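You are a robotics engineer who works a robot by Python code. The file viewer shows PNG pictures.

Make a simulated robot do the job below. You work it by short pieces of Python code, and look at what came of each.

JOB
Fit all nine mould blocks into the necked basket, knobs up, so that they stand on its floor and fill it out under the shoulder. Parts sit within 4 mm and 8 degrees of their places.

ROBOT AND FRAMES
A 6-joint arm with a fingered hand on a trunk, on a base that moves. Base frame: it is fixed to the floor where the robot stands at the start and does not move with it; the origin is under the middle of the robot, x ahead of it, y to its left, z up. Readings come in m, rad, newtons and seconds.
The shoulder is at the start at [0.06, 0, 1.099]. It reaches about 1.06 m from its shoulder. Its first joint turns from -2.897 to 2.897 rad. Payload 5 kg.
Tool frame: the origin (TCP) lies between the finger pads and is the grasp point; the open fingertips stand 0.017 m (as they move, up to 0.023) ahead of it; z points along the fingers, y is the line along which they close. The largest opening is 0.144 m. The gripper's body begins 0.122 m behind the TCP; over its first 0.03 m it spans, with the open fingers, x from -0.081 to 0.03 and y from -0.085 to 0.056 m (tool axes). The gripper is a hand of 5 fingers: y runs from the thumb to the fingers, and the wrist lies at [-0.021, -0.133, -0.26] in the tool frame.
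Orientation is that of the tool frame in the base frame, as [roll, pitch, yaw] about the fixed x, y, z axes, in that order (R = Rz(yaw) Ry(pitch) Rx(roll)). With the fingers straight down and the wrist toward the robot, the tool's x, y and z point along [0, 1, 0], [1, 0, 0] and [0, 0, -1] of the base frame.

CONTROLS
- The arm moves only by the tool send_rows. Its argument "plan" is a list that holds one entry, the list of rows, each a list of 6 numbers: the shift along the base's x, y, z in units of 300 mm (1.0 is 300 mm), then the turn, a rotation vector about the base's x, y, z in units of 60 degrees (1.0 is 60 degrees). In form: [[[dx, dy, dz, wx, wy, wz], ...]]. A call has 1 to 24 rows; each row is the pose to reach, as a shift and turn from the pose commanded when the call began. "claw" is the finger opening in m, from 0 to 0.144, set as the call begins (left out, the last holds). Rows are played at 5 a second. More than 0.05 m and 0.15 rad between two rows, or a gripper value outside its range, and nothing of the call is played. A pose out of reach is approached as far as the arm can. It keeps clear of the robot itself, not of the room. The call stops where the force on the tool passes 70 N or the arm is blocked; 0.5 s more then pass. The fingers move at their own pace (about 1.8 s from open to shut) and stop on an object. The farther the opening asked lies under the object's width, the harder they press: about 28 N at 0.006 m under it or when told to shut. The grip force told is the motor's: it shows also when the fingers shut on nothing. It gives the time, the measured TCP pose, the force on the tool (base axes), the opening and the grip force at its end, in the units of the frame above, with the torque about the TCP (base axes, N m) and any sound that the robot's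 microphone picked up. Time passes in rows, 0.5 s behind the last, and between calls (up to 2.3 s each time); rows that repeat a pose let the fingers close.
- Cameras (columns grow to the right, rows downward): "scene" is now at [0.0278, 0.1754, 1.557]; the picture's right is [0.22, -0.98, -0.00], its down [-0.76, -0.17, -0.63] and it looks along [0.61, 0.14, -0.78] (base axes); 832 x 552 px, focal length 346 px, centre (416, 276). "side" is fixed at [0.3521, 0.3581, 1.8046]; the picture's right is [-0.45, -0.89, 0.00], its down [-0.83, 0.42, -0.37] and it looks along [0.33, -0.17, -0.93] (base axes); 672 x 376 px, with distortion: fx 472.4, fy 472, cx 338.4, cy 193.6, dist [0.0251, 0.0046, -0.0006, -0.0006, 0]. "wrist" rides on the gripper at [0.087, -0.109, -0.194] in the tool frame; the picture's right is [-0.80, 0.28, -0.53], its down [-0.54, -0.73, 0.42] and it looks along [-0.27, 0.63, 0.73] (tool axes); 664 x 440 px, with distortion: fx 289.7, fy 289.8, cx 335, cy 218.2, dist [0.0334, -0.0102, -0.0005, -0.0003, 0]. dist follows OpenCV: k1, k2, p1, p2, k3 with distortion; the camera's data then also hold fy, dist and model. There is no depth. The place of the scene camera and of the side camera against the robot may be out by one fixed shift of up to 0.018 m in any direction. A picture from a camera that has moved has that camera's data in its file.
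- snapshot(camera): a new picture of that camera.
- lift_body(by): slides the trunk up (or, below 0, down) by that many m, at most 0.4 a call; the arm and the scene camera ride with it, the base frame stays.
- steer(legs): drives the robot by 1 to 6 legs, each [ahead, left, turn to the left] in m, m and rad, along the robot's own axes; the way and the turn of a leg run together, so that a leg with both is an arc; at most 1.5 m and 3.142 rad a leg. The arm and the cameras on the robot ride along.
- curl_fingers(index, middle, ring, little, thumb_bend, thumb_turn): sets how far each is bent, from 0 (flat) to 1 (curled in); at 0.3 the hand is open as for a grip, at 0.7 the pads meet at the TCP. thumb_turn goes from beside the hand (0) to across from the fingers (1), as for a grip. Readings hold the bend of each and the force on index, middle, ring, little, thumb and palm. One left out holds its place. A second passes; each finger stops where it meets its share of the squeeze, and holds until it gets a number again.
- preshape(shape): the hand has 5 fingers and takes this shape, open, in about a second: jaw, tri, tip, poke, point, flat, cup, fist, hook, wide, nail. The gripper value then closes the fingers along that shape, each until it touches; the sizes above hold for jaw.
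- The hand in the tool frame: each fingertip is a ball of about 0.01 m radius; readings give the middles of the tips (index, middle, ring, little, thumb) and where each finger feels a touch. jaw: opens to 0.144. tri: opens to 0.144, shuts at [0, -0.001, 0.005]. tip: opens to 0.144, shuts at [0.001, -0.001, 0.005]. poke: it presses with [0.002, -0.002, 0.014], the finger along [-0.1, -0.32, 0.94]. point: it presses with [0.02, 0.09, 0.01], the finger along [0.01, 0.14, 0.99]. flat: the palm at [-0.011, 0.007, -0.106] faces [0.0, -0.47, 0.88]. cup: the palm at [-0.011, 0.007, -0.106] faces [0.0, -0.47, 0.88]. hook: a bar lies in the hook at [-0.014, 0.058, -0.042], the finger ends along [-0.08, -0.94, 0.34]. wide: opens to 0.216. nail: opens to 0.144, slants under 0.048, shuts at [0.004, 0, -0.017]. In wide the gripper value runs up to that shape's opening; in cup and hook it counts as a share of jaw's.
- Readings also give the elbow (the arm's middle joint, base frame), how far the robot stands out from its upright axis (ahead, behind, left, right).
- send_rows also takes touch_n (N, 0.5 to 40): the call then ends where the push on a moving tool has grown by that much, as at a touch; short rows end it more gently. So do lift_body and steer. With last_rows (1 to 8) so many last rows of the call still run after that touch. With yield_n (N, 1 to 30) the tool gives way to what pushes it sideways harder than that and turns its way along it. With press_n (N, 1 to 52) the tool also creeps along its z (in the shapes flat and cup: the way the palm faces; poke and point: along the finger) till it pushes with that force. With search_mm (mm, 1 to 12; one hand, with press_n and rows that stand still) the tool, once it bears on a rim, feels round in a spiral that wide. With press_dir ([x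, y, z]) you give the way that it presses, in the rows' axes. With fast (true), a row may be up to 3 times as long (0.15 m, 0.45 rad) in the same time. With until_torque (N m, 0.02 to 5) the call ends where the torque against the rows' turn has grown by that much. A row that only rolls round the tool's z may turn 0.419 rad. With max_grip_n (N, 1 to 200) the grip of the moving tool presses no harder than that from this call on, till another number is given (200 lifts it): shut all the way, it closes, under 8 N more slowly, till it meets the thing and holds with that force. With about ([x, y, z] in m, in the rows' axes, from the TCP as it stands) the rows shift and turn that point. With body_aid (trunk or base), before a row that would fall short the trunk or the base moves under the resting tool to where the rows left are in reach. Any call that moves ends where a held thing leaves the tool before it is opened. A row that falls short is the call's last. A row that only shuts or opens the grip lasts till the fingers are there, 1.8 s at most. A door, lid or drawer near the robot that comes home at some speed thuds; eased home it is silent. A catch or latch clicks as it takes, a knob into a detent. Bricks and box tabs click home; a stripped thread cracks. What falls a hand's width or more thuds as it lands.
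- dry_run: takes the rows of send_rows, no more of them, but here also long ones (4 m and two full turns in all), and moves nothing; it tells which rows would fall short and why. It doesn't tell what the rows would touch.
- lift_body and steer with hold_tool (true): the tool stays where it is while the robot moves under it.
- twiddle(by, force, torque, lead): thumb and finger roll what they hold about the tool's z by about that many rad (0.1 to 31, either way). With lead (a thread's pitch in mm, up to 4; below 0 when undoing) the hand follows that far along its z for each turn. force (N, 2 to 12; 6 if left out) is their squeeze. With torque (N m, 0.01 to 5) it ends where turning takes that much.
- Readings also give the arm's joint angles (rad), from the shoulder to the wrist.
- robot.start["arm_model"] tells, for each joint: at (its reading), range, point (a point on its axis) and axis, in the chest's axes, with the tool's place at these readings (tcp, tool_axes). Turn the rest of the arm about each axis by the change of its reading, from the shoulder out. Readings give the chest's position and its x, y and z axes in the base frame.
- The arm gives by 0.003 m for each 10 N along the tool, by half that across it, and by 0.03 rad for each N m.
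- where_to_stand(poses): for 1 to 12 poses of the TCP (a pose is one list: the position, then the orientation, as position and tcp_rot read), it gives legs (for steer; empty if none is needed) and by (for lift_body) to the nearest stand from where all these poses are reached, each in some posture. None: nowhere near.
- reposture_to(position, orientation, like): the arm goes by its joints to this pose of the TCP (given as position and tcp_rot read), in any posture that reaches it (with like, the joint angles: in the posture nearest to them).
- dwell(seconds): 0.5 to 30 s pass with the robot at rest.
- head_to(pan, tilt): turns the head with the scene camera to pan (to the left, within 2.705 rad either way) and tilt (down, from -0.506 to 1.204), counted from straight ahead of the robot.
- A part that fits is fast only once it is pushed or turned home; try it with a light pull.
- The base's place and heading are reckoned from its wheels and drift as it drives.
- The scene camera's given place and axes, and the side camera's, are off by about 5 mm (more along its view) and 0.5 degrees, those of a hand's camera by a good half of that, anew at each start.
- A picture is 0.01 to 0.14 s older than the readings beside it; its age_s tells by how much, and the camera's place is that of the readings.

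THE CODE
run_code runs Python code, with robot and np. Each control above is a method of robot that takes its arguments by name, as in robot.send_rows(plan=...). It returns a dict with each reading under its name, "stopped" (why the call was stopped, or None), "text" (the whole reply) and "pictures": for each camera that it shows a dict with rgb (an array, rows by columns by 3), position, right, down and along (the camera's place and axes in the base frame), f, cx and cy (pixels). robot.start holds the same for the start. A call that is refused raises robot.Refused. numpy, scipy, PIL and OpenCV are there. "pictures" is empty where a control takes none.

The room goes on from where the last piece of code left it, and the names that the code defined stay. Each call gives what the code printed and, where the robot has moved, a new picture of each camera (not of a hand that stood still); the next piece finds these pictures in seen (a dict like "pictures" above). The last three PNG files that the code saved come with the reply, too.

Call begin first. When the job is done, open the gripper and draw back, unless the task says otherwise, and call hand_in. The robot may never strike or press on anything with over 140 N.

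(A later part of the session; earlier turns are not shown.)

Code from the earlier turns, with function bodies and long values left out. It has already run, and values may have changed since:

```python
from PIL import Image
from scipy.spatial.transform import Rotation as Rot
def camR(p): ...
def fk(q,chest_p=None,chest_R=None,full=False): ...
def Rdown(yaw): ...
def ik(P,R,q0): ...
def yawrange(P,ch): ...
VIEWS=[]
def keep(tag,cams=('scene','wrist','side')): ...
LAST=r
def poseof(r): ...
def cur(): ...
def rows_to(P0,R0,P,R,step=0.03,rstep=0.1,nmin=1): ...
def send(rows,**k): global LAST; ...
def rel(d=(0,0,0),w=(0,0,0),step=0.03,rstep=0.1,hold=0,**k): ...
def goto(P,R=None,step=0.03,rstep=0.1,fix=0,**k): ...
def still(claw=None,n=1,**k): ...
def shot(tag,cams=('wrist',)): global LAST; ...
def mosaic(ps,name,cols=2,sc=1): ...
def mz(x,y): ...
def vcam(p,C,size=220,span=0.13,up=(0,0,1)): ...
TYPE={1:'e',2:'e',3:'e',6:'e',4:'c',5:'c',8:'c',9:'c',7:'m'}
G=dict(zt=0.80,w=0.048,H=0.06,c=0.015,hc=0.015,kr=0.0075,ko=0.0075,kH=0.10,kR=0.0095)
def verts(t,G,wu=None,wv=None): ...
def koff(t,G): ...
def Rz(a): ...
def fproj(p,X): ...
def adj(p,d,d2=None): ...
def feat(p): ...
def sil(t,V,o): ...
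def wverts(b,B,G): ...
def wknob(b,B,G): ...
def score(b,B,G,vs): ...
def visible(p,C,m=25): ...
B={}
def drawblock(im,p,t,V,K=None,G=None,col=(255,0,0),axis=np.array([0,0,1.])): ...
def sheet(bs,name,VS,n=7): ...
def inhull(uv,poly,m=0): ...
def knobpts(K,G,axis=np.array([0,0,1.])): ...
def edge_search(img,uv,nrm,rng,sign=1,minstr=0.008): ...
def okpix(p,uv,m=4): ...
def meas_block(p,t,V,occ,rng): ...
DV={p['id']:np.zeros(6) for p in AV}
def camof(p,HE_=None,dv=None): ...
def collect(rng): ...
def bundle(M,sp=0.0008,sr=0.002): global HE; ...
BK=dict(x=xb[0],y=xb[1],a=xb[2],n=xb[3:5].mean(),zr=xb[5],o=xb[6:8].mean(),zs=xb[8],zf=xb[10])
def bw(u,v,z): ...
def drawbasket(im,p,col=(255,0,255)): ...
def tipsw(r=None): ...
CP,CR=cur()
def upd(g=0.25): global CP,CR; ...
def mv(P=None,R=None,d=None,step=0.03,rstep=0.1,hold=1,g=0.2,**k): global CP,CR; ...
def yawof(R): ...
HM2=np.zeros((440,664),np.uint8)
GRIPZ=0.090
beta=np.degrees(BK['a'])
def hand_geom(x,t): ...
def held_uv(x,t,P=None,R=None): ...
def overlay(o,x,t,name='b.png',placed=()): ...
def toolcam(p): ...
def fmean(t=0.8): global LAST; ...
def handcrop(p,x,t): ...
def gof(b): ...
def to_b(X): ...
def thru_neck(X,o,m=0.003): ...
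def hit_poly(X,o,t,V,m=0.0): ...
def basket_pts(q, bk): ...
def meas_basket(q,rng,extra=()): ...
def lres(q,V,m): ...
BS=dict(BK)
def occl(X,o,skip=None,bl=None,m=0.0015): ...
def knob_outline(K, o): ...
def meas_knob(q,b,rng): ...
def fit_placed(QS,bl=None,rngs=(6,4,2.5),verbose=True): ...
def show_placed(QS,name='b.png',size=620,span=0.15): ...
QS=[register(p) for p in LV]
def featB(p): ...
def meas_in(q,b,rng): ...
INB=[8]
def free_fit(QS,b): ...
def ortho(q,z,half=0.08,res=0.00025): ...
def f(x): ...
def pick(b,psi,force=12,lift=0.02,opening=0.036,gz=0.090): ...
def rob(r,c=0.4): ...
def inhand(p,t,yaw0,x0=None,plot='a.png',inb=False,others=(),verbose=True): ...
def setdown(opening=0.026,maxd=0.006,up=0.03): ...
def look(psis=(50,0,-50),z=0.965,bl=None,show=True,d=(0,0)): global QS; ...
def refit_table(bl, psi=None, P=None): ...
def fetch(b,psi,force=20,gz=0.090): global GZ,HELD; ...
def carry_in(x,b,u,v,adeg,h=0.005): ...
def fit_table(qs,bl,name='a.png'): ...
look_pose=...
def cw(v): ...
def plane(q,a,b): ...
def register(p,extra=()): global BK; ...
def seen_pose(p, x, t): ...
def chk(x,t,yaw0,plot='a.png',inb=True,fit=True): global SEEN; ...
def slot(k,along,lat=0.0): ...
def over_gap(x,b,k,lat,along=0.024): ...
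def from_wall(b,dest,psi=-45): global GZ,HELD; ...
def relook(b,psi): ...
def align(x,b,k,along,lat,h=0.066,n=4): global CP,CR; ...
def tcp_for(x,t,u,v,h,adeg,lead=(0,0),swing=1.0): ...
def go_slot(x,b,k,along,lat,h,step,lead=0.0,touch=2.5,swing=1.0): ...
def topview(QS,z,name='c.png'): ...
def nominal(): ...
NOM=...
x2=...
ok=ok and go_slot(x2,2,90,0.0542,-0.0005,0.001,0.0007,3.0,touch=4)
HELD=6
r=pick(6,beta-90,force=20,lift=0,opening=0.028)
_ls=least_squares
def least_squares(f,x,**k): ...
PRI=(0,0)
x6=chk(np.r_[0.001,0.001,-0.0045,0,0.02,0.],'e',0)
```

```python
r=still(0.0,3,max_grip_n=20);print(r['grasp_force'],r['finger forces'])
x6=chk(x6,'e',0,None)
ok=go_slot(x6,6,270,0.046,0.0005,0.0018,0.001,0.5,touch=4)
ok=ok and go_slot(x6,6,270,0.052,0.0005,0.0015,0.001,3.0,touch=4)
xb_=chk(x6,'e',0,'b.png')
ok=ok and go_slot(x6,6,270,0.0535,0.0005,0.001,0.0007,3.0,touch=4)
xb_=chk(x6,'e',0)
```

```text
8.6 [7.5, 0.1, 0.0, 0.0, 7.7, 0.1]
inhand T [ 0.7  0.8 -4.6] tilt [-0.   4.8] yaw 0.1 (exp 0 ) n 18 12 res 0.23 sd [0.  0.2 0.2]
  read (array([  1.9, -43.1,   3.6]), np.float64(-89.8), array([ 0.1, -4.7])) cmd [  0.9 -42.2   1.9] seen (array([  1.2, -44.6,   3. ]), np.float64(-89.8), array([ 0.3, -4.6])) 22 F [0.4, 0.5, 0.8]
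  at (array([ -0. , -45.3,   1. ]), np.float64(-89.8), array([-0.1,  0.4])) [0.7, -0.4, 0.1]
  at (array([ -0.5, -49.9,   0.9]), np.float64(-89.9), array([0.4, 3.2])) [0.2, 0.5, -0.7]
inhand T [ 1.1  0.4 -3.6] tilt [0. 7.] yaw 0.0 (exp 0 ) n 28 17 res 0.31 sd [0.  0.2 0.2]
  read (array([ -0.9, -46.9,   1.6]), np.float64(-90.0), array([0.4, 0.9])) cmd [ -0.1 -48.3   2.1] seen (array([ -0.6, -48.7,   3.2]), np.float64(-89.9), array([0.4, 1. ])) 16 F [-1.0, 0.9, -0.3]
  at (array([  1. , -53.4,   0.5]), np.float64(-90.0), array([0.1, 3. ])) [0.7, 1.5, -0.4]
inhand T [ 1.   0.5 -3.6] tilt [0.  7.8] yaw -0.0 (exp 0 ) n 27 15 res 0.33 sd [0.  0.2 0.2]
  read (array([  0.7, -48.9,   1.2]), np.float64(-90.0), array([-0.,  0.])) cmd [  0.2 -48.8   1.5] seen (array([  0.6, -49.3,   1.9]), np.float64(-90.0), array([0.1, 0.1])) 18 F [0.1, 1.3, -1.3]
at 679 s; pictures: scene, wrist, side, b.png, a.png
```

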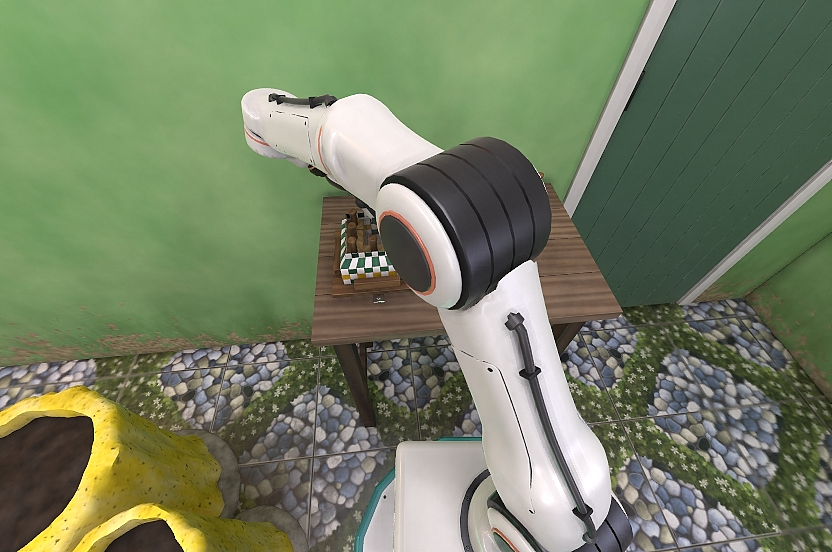

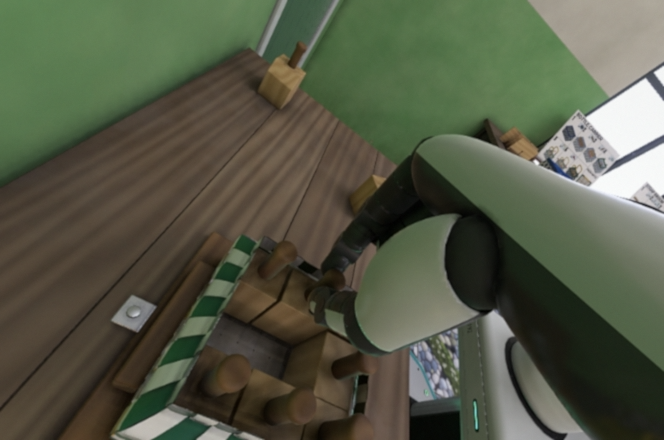

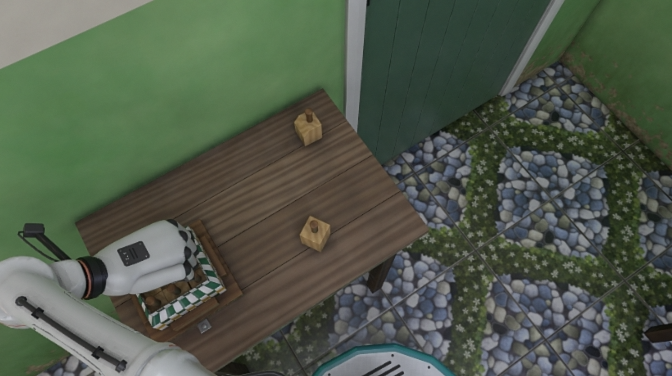

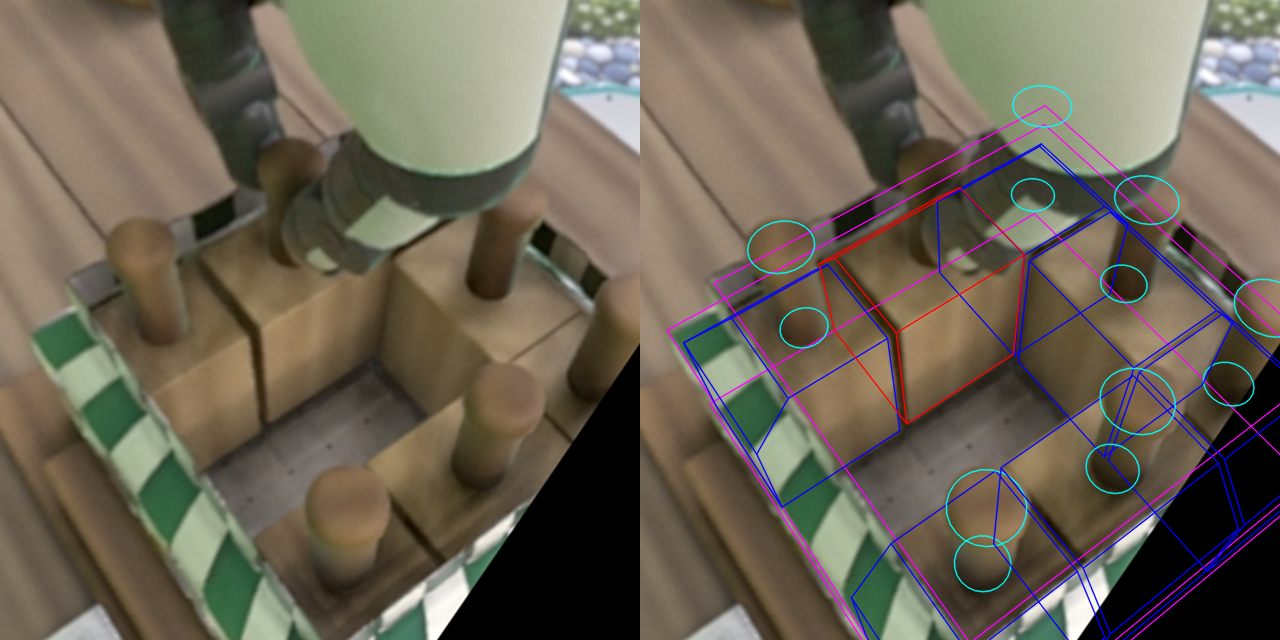

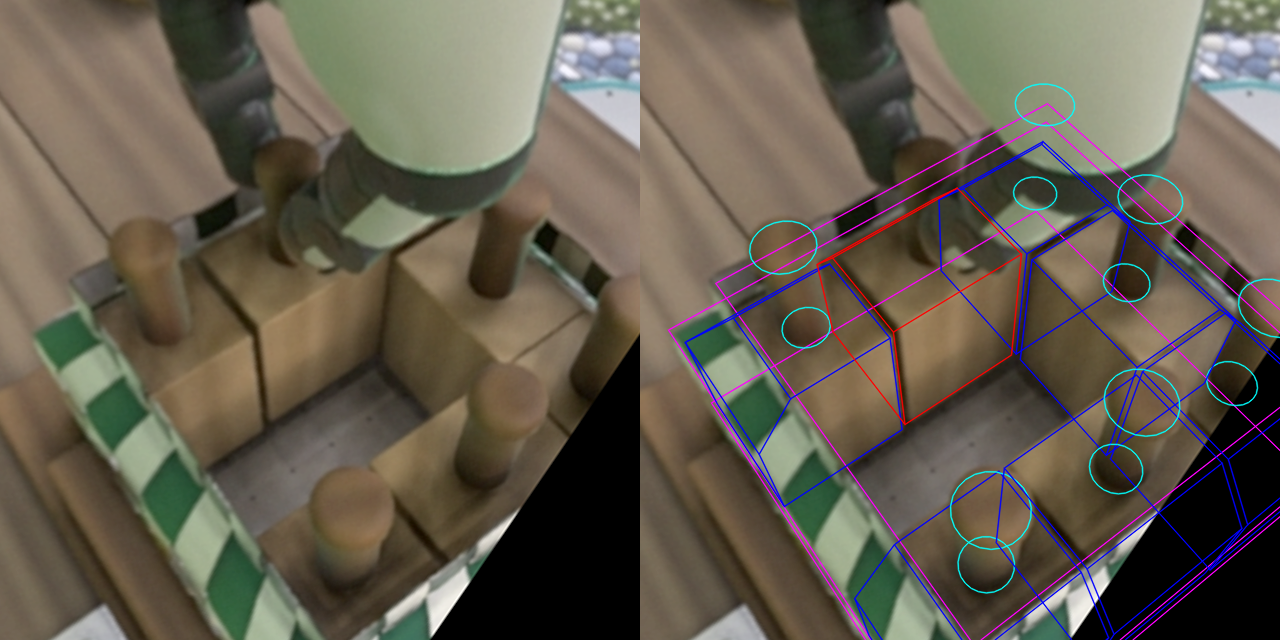

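```python
setdown(maxd=0.0025);PRI=None
NOM[6]=(0.3,-49.2,270);nominal()
def look2(psis=(-70,5,70),z=0.985):
    global QS
    if CP[2]<0.955: mv((CP[0],CP[1],z))
    LV=[]
    for psi in psis:
        P,_=look_pose(psi,z);mv(P,psi,claw=0.026);LV.append(shot('look')['wrist'])
    QS=[register(p) for p in LV];topview(QS,0.8865)
look2()
```

```text
down 0.0014 [0.7018, 0.5303, 0.9146] [-0.1, 1.1, 0.4]
open 0.0271 [-0.2, -0.8, 1.0] [0.0, 0.0, 0.1, 0.0, 0.0, 0.0]
at 695 s; pictures: scene, wrist, side, c.png
```

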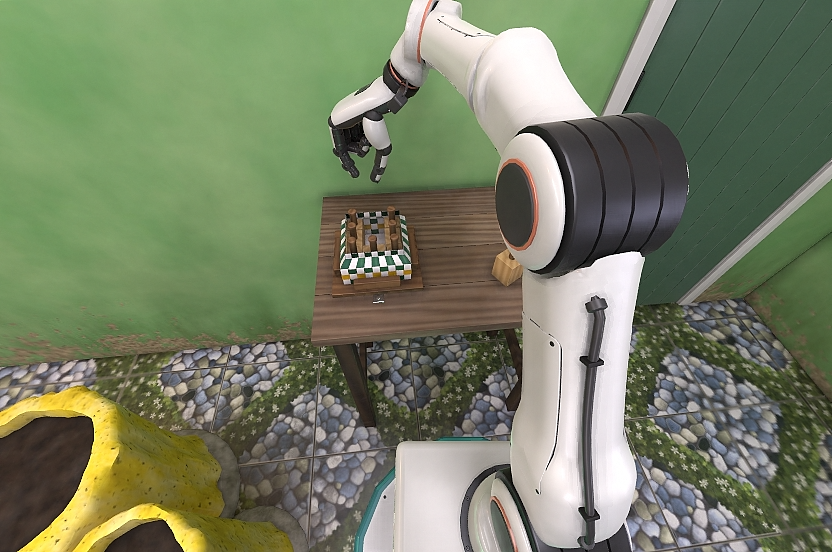

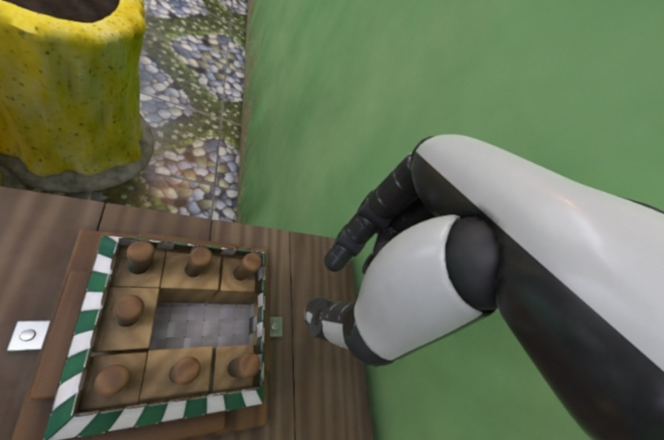

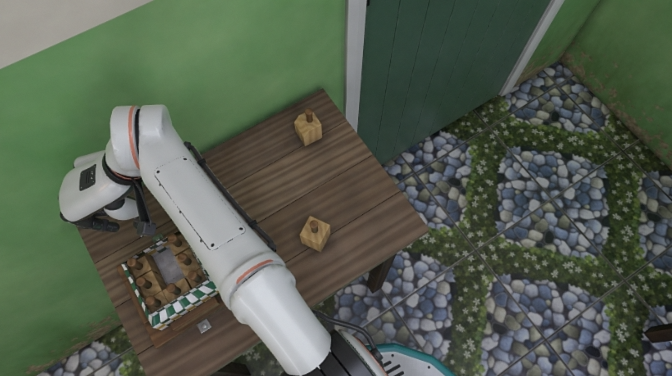

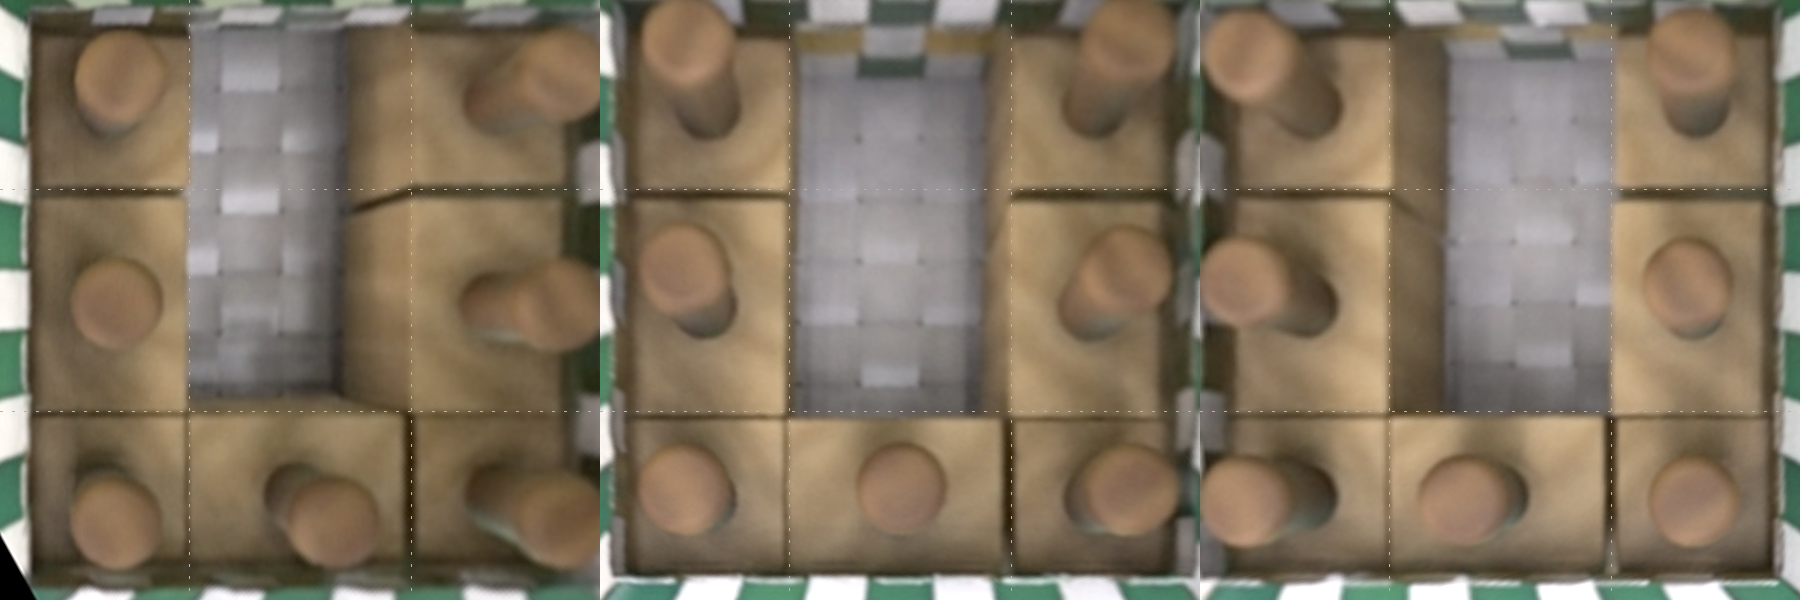

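```python
NOM={8:(48.5,48.3,0),9:(48.6,-48.5,270),5:(-49.2,-48.6,180),4:(-49.2,48.8,90),6:(-1.0,-48.3,270),1:(-49.3,0.8,180),2:(-1.0,48.8,90)};nominal()
mv((0.74,0.45,0.985),0)
from_wall(3,(0.765,0.33));relook(3,90)
```

```text
grip [0.8935, 0.1649, 0.9037] 0.0134 20.5 [0.0019 0.0132 0.0056] [ 0.0005 -0.0186  0.0038] [0.2, -0.4, 0.3]
lifted 0.013 20.4 [0.0019 0.0132 0.0056] [ 0.0005 -0.0186  0.0038] [0.5, 0.3, -0.5]
inhand T [-0.9  0.7 -4.6] tilt [-0.4 -0.6] yaw 137.5 (exp 137.8 ) n 69 28 res 0.19 sd [0.2 0.2 0.3]
down 0.0045 [0.766, 0.3224, 0.9019] [0.6, -0.2, 0.6]
open 0.0373 [-0.6, -0.4, -0.3] [0.0, 0.1, 0.0, 0.1, 0.0, 0.0]
table 3 [0.7663 0.3306] 91.9
at 736 s; pictures: scene, wrist, side, b.png
```

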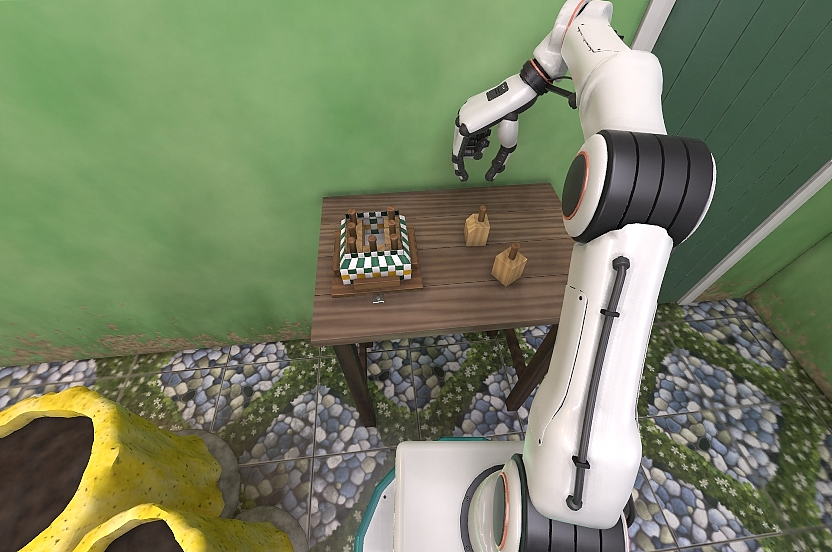

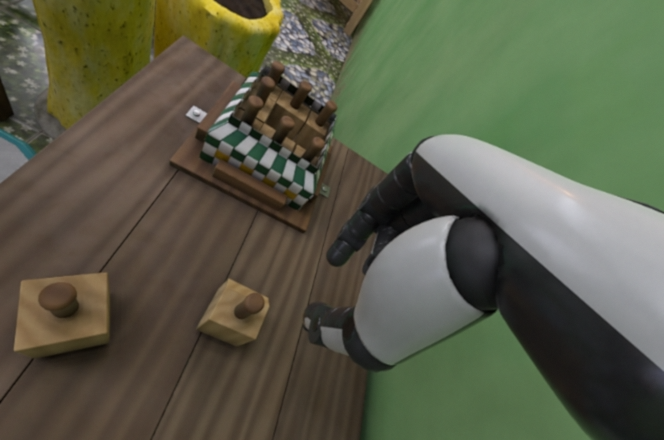

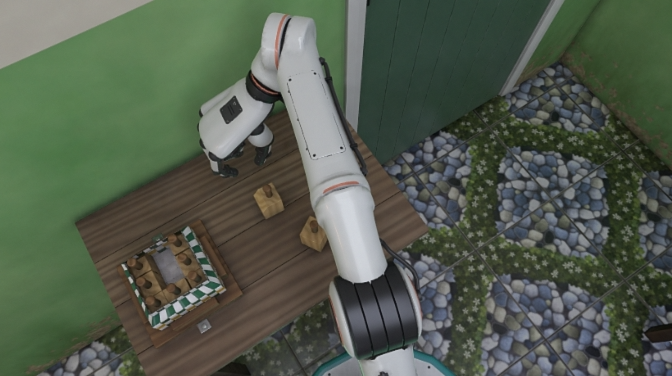

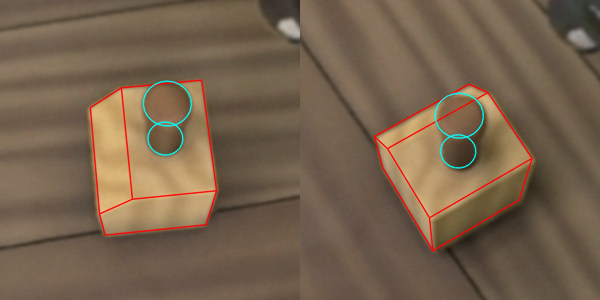

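```python
def refine(p,t,x,verbose=True,hide=False):
    q=toolcam(p);q['HM']=HM2;F=Rdown(0);Pw,Rw=p['tcp'];Q=Rw@F.T
    q['position']=F@q['position'];q['R']=F@q['R'];q['right'],q['down'],q['along']=q['R'].T;featB(q)
    V0=verts(t,G)-koff(t,G)-[0,0,GRIPZ];o=q['position'];ow=Q@o+Pw;x=np.array(x);T0=x[:3].copy()
    def pose(x): return Rot.from_rotvec([x[3],x[4],0]).as_matrix()@Rz(x[5]),x[:3]
    for rng in(3,2,1.75):
        R,T=pose(x);V=V0@R.T+T;Kb=T-R[:,2]*GRIPZ;uvV=fproj(q,V);cen=uvV.mean(0);kn=fproj(q,knobpts(Kb,G,R[:,2]));m=[];s_,i_=sil(t,V,o)
        for e in s_+i_:
            L=np.linalg.norm(uvV[e[1]]-uvV[e[0]])
            if L<7: continue
            n=int(L/2.5);f=np.linspace(2.5/L,1-2.5/L,n);X=V[e[0]]+f[:,None]*(V[e[1]]-V[e[0]]);uv=fproj(q,X);d=(uvV[e[1]]-uvV[e[0]])/L;nr=np.array([-d[1],d[0]])
            if nr@(uv.mean(0)-cen)<0: nr=-nr
            Xw=X@Q.T+Pw;ok=okpix(q,uv)&~inhull(uv,kn,2.5)&thru_neck(Xw,ow)
            for c in INB:
                if c!=HELD:
                    ok&=~hit_poly(Xw,ow,TYPE[c],wverts(c,B,gof(c)),0.001)
                    kc=(knobpts(wknob(c,B,gof(c)),G)-Pw)@Q;ok&=~inhull(uv,fproj(q,kc),2.5)
            mm,k=edge_search(q['Y'],uv,np.tile(nr,(n,1)),rng,1 if e in s_ else 0,0.008 if e in s_ else 0.015);ok&=k
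            m+=[(e[0],e[1],f[j],*mm[j],*nr) for j in np.where(ok)[0]]
        m=np.array(m).reshape(-1,7)
        def f(x):
            R,T=pose(x);return np.r_[rob(lres(q,V0@R.T+T,m),0.3),(x[:3]-T0)/0.0004]
        r_=_ls(f,x,x_scale=[1e-3]*3+[.02]*3);x=r_.x
    if verbose: print('refine T',(x[:3]*1000).round(1),'tilt',np.degrees(x[3:5]).round(1),'yaw',np.degrees(x[5]).round(1),'n',len(m),'res',np.abs(r_.fun[:-3]).mean().round(2))
    return x
x3=fetch(3,np.degrees(B[3][2]));refine(VIEWS[-1],'e',x3)
x3=over_gap(x3,3,0,0.0001,along=0.022);xr=refine(VIEWS[-1],'e',x3)
mosaic([handcrop(VIEWS[-1],x3,'e'),handcrop(VIEWS[-1],xr,'e')],'b.png',2)
```

```text
grip [0.7657, 0.326, 0.9012] 0.0133 19.9 [0.001  0.0133 0.0047] [ 0.0011 -0.0175  0.0026] [0.1, 0.3, 0.1]
lifted 0.0125 19.7 [0.0023 0.0126 0.0049] [ 0.0002 -0.0171  0.0032] [0.9, -0.4, -0.8]
inhand T [ 0.3 -0.5 -2.7] tilt [-0.6  4.8] yaw 1.2 (exp 0.0 ) n 68 20 res 0.34 sd [0.2 0.2 0.3]
code73:25: RuntimeWarning: Mean of empty slice.
  if verbose: print('refine T',(x[:3]*1000).round(1),'tilt',np.degrees(x[3:5]).round(1),'yaw',np.degrees(x[5]).round(1),'n',len(m),'res',np.abs(r_.fun[:-3]).mean().round(2))
numpy/_core/_methods.py:144: RuntimeWarning: invalid value encountered in scalar divide
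  ret = ret.dtype.type(ret / rcount)
refine T [ 0.3 -0.5 -2.7] tilt [-0.6  4.8] yaw 1.2 n 0 res nan
inhand T [ 0.6 -0.3 -3.2] tilt [0.4 5.6] yaw 2.6 (exp 1.2 ) n 46 24 res 0.36 sd [0.2 0.2 0.3]
  read (array([ 21.9,   3.8, 119. ]), np.float64(1.7), array([ 0.3, -0.4])) cmd [ 21.3   2.4 119.3] seen (array([ 22.5,   4.4, 119.9]), np.float64(1.8), array([ 0.3, -0.4])) 13 F [0.7, -1.2, -1.1]
inhand T [ 1.   0.2 -3.4] tilt [-0.5  5.8] yaw 2.4 (exp 1.2 ) n 47 20 res 0.34 sd [0.2 0.2 0.3]
  read (array([20.5, -1.6, 67.8]), np.float64(-0.0), array([0.3, 0.6])) cmd [21.7 -0.9 66.9] seen (array([21.3, -0.2, 67.8]), np.float64(0.0), array([0. , 0.6])) 18 F [-0.4, 0.2, -1.0]
refine T [ 1.   0.2 -3.3] tilt [-0.6  6. ] yaw 1.9 n 62 res 0.3
at 755 s; pictures: scene, wrist, side, c.png, a.png, b.png
```

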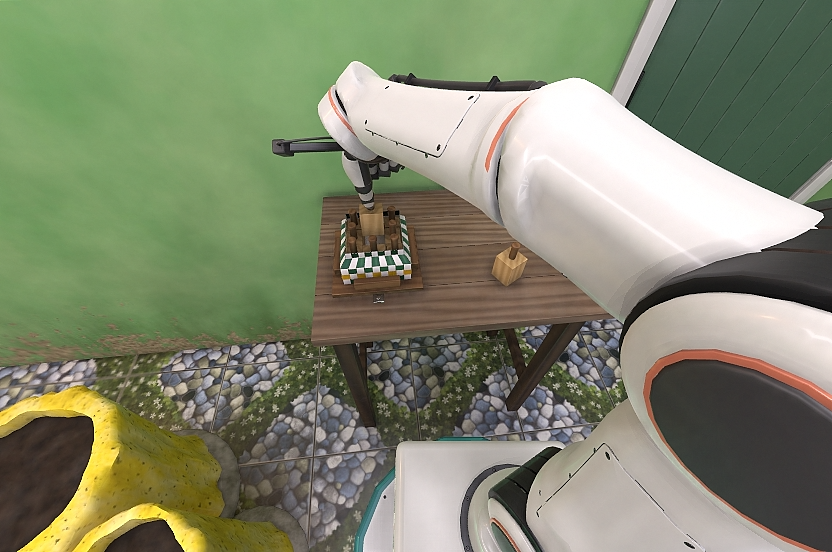

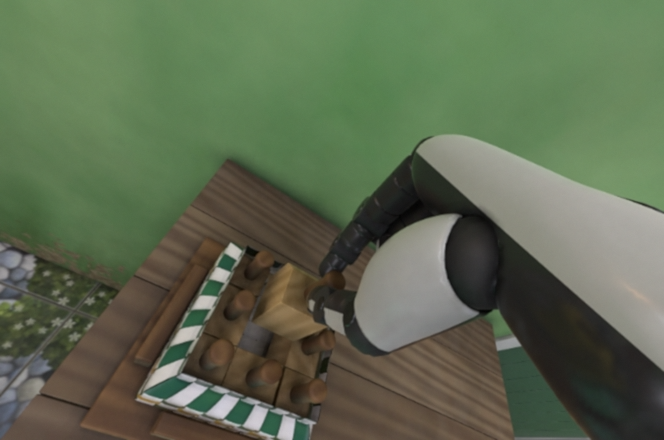

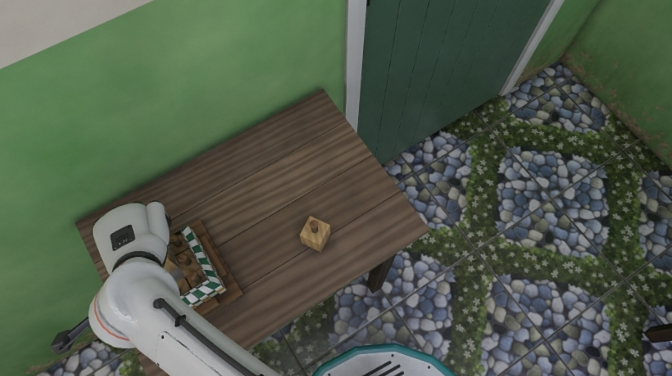

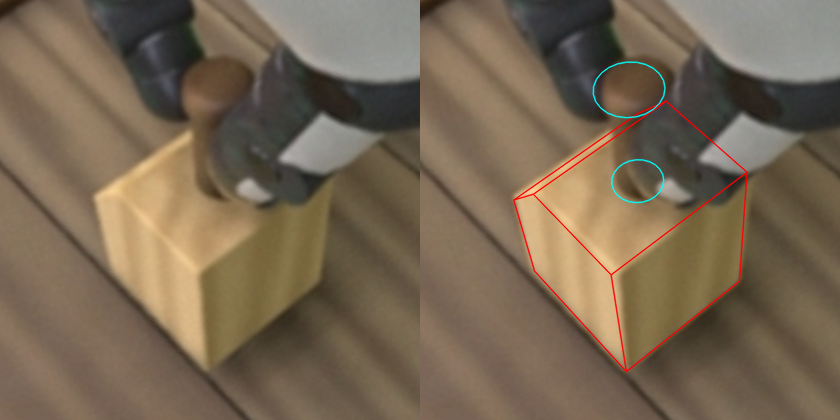

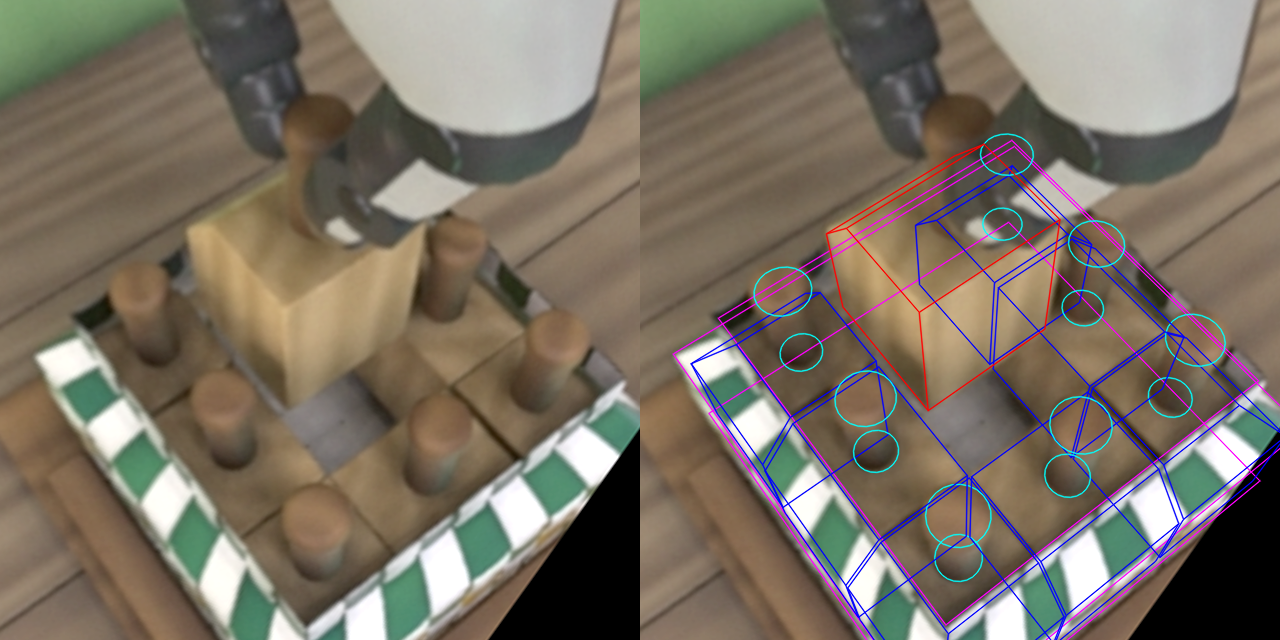

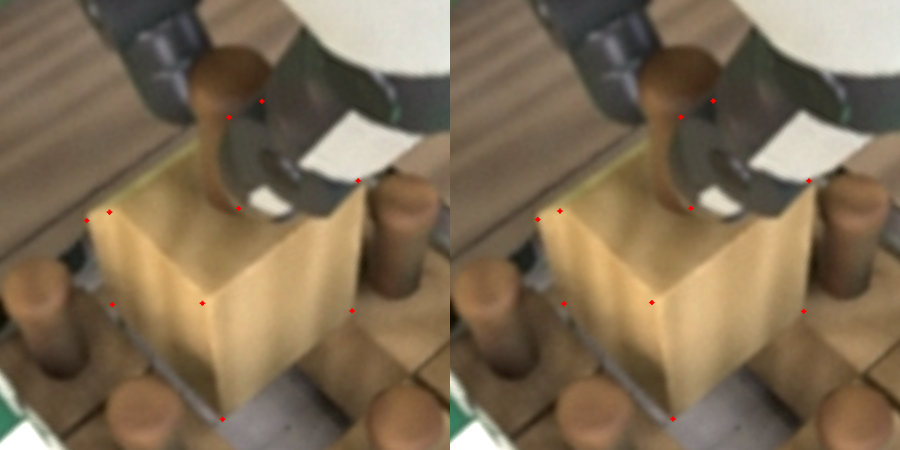

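```python
print(LAST['fingertips'][0],LAST['fingertips'][4],LAST['touch'],LAST['finger forces'])
def hcam(p):
    q=toolcam(p);F=Rdown(0);q['position']=F@q['position'];q['R']=F@q['R'];q['right'],q['down'],q['along']=q['R'].T
    v=vcam(q,[0,0,-0.05],450,0.11);v['R']=camR(v);return v
def manual(p,t,x,pts,head):
    v=hcam(p);V0=verts(t,G)-koff(t,G)-[0,0,GRIPZ]
    def f(x):
        R=Rot.from_rotvec([x[3],x[4],0]).as_matrix()@Rz(x[5]);uv=fproj(v,V0@R.T+x[:3])
        return np.r_[np.concatenate([uv[i]-a for i,a in pts.items()]),fproj(v,x[:3]+R@[0,0,0.0975-GRIPZ])[0]-head,(x[0]-0.0005)/0.0006,(x[2]+0.004)/0.0006]
    r_=_ls(f,x,x_scale=[1e-3]*3+[.02]*3);x=r_.x;print('manual T',(x[:3]*1000).round(1),np.degrees(x[3:]).round(1),r_.fun.round(1));return x
v=hcam(VIEWS[-1]);Rb,cb=hand_geom(x3,'e');print(fproj(v,verts('e',G)@Rb.T+cb).round())
Image.fromarray(np.clip(vcam(hcam(VIEWS[-1])|{'cam':'v'},[0,0,-0.05],900,0.11)['rgb']*1.5,0,255).astype(np.uint8)).save('b.png')
```

```text
[0.0028, 0.0129, 0.0053] [0.0026, -0.0162, 0.0031] [[0.0023, 0.007, 0.0026], None, None, None, [0.0015, -0.0081, 0.0019]] [17.1, 0.1, 0.0, 0.1, 17.1, 0.0]
[[352. 310.]
 [238. 208.]
 [112. 304.]
 [222. 419.]
 [358. 180.]
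 [261. 101.]
 [109. 212.]
 [202. 303.]
 [229. 117.]
 [ 86. 220.]]
at 755 s; pictures: b.png
```

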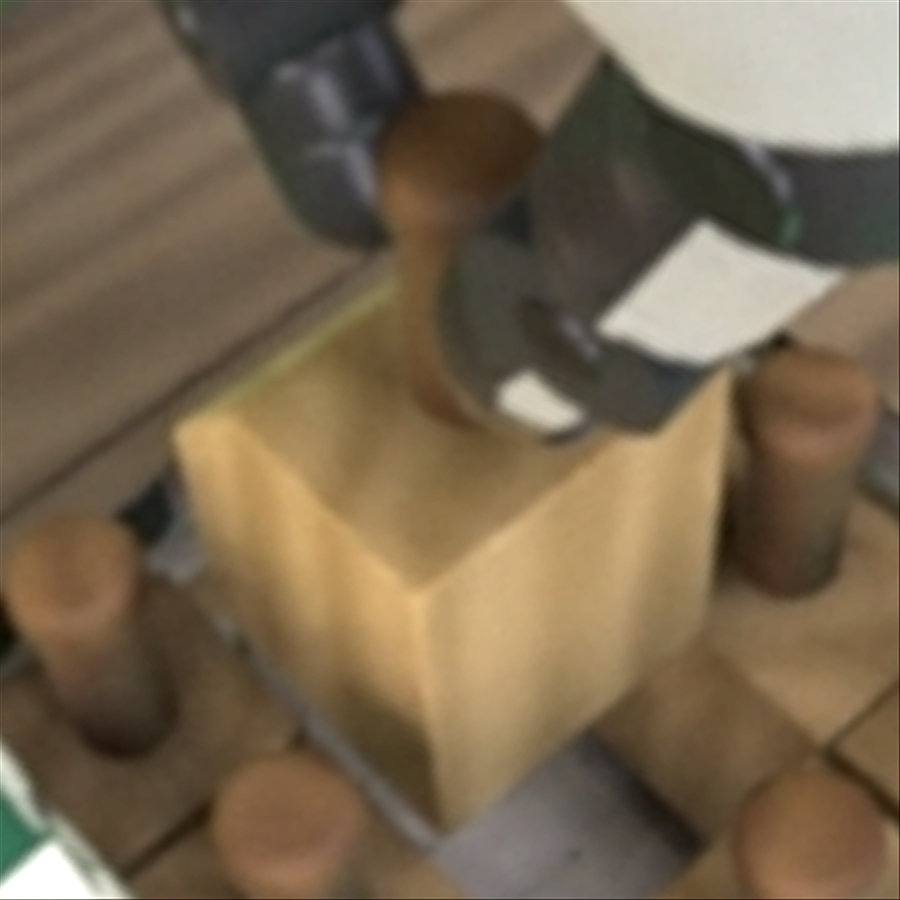

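```python
xm=manual(VIEWS[-1],'e',x3,{3:(222,416),7:(211,296),9:(87,215),0:(351,317),6:(113,207)},(229,82))
xm=refine(VIEWS[-1],'e',xm)
print(held_uv(xm,'e'),held_uv(xm,'e',CP,CR),held_uv(xm,'e',*SEEN))
mosaic([handcrop(VIEWS[-1],xm,'e')],'b.png',1,sc=2)
```

```text
manual T [ 1.1 -2.6 -3.6] [1.7 6.  2.5] [-1.   3.2 -2.7  0.4  2.   1.7 -0.6 -3.7  1.6 -1.   1.  -0.2  1.   0.7]
refine T [ 1.1 -2.6 -3.5] tilt [1.6 6. ] yaw 2.1 n 78 res 0.29
(array([20.3, -1.2, 67.7]), np.float64(-0.3), array([ 0.4, -1.5])) (array([21.4, -0.5, 66.9]), np.float64(-0.4), array([ 0.4, -1.6])) (array([21.1,  0.2, 67.7]), np.float64(-0.2), array([ 0.2, -1.4]))
at 755 s; pictures: b.png
```

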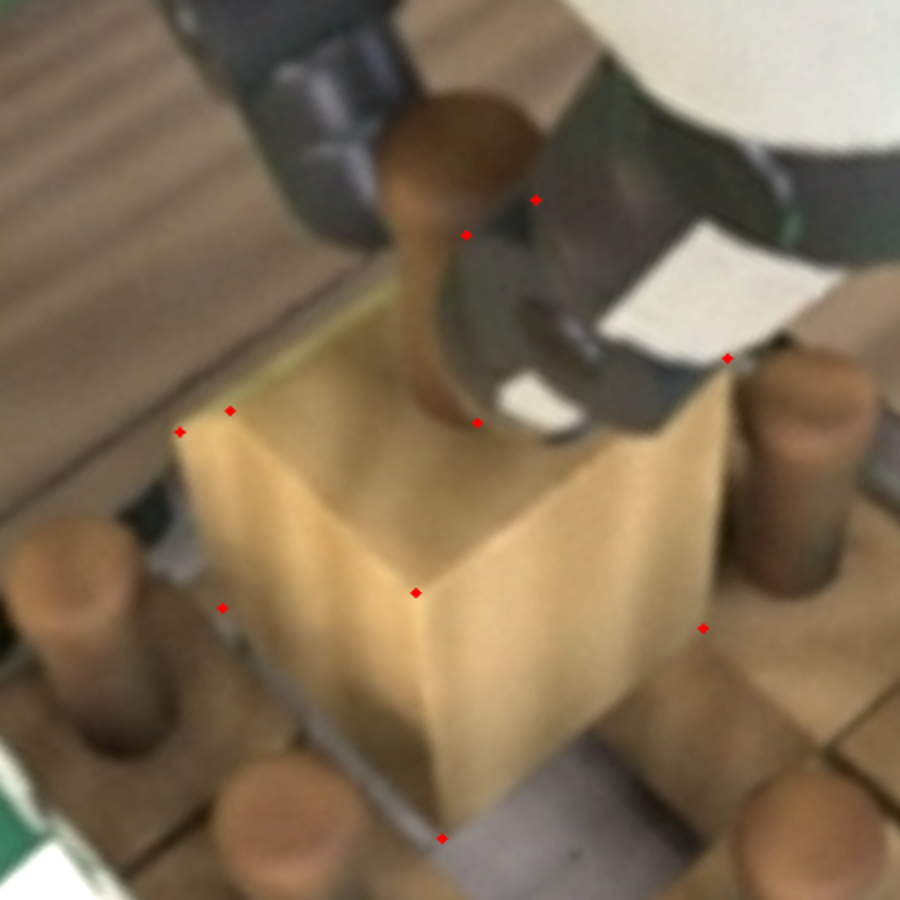

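```python
def scene_check(x,t,name='b.png'):
    p=shot('hand',('scene',))['scene'];q0=camof(p,None,DV[3]);Rb,cb=hand_geom(x,t);P,R=CP,CR;Q=R@Rdown(0).T;V=verts(t,G)@(Q@Rb).T+P+Q@cb
    global BK
    keepBK=BK;BK=BS;d=DV[3].copy()
    try:
        for rng in(3,2):
            m=meas_basket(camof(p,None,d),rng,[fproj(q0,V)]);Vb=basket_pts(None,BS)
            d=_ls(lambda d:np.r_[rob(lres(camof(p,None,d),Vb,m)),(d-DV[3])/np.r_[[.001]*3,[.002]*3]],d,x_scale=1e-3).x
    finally: BK=keepBK
    q=camof(p,None,d);v=vcam(q,bw(0,0,0.91),800,0.2);im=v['rgb'].copy();im0=im.copy();drawbasket(im,v);drawblock(im,v,t,V,P+Q@(cb+Rb@koff(t,G)),G,axis=(Q@Rb)[:,2]);mosaic([im0,im],name);print(len(m),(d-DV[3])*1000)
scene_check(xm,'e')
```

```text
32 [-0.2749 -0.0403 -0.0974  0.1579 -0.8695 -0.0169]
at 755 s; pictures: scene, wrist, side, b.png
```

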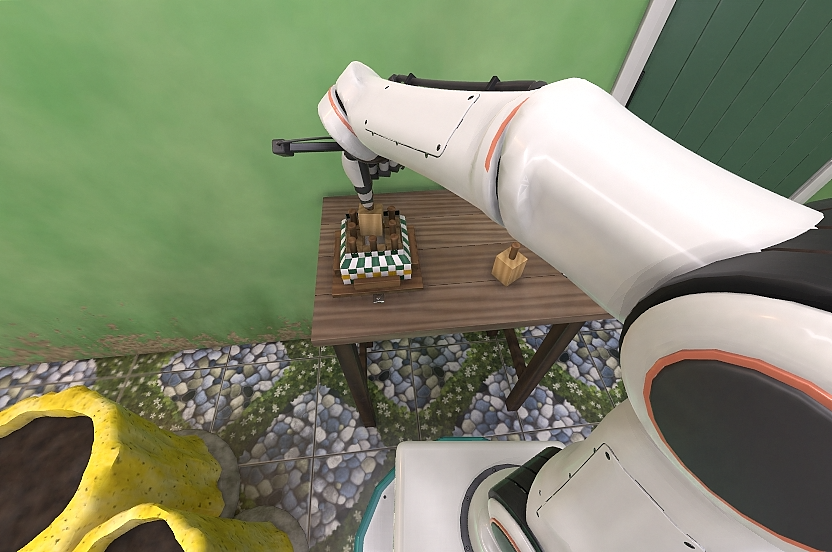

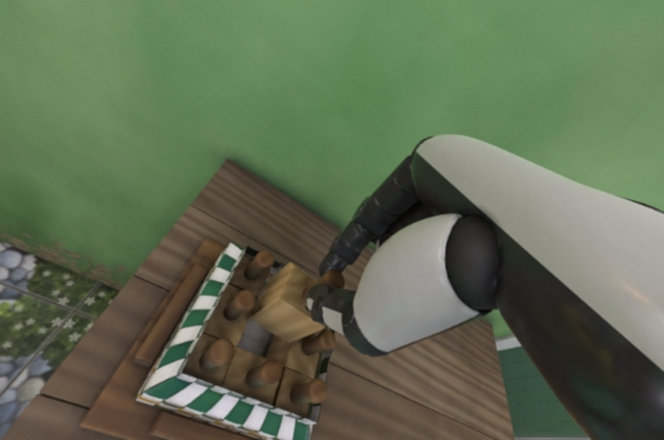

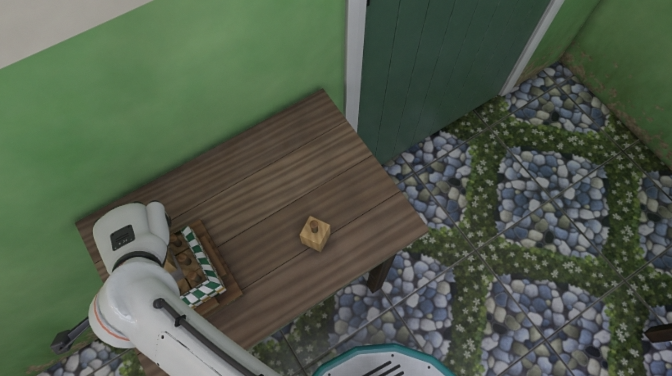

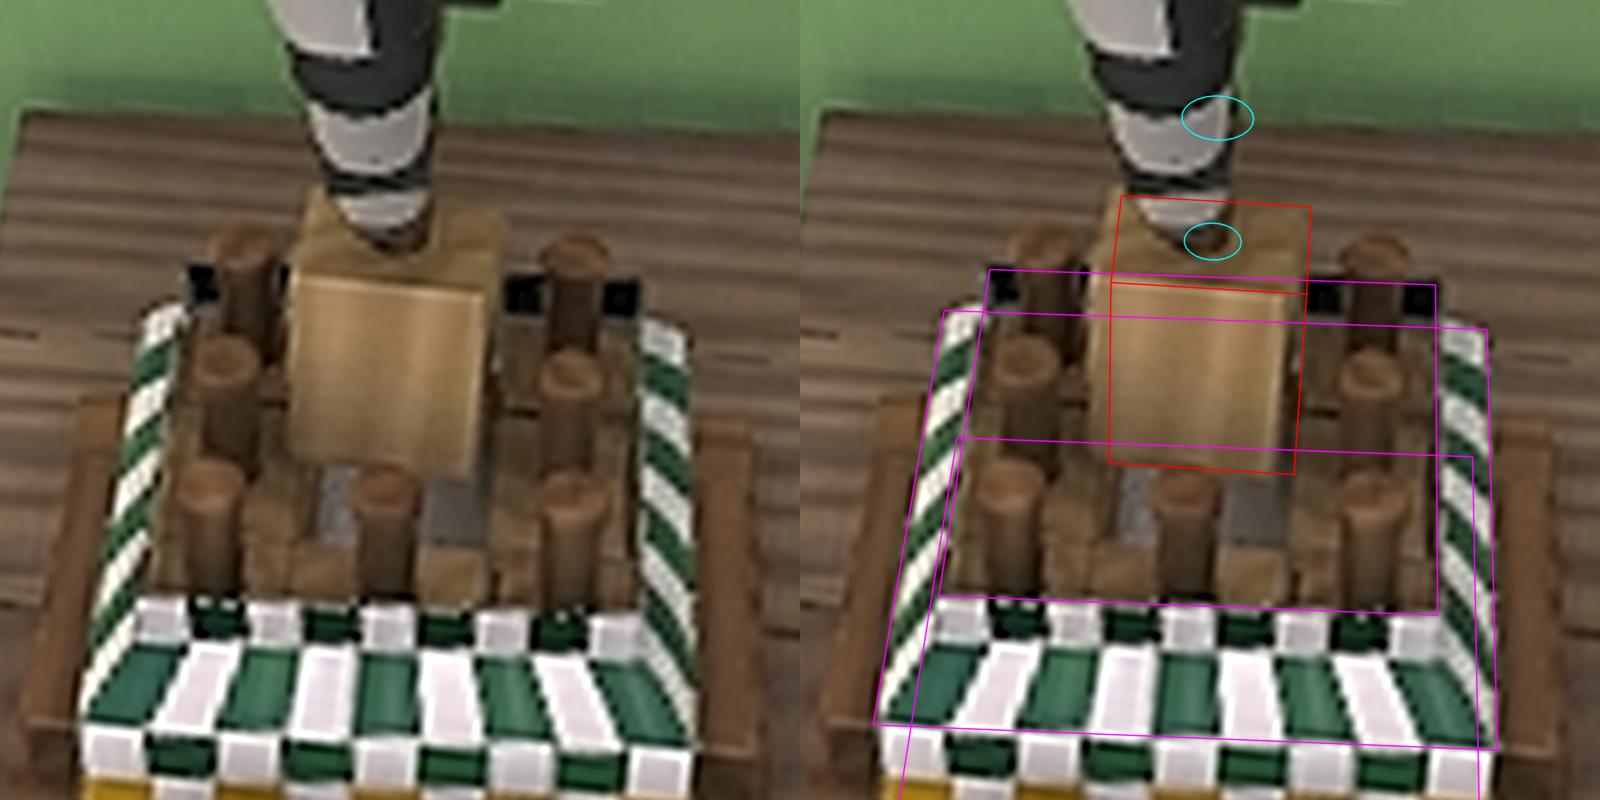

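```python
p=shot('hand')['wrist'];print(LAST['fingertips'][0],LAST['fingertips'][4],LAST['touch'],LAST['finger forces'],LAST['finger_gap'])
xm2=xm.copy();xm2[5]=np.radians(-4);xm2=refine(p,'e',refine(p,'e',xm2))
print(held_uv(xm2,'e',CP,CR))
mosaic([handcrop(p,xm,'e'),handcrop(p,xm2,'e')],'b.png',2,sc=1.6)
```

```text
[0.0028, 0.0129, 0.0053] [0.0031, -0.0156, 0.0032] [[0.0023, 0.0071, 0.0032], None, None, None, [0.0023, -0.0084, 0.0019]] [17.4, 0.0, 0.0, 0.1, 17.2, 0.0] 0.0121
refine T [ 1.  -2.3 -3.5] tilt [2.6 6.9] yaw -2.9 n 73 res 0.26
refine T [ 1.  -2.  -3.4] tilt [2.4 6.9] yaw -2.9 n 73 res 0.24
(array([20.1,  0.8, 66.9]), np.float64(-5.3), array([ 1.2, -2.4]))
at 756 s; pictures: scene, wrist, side, b.png
```

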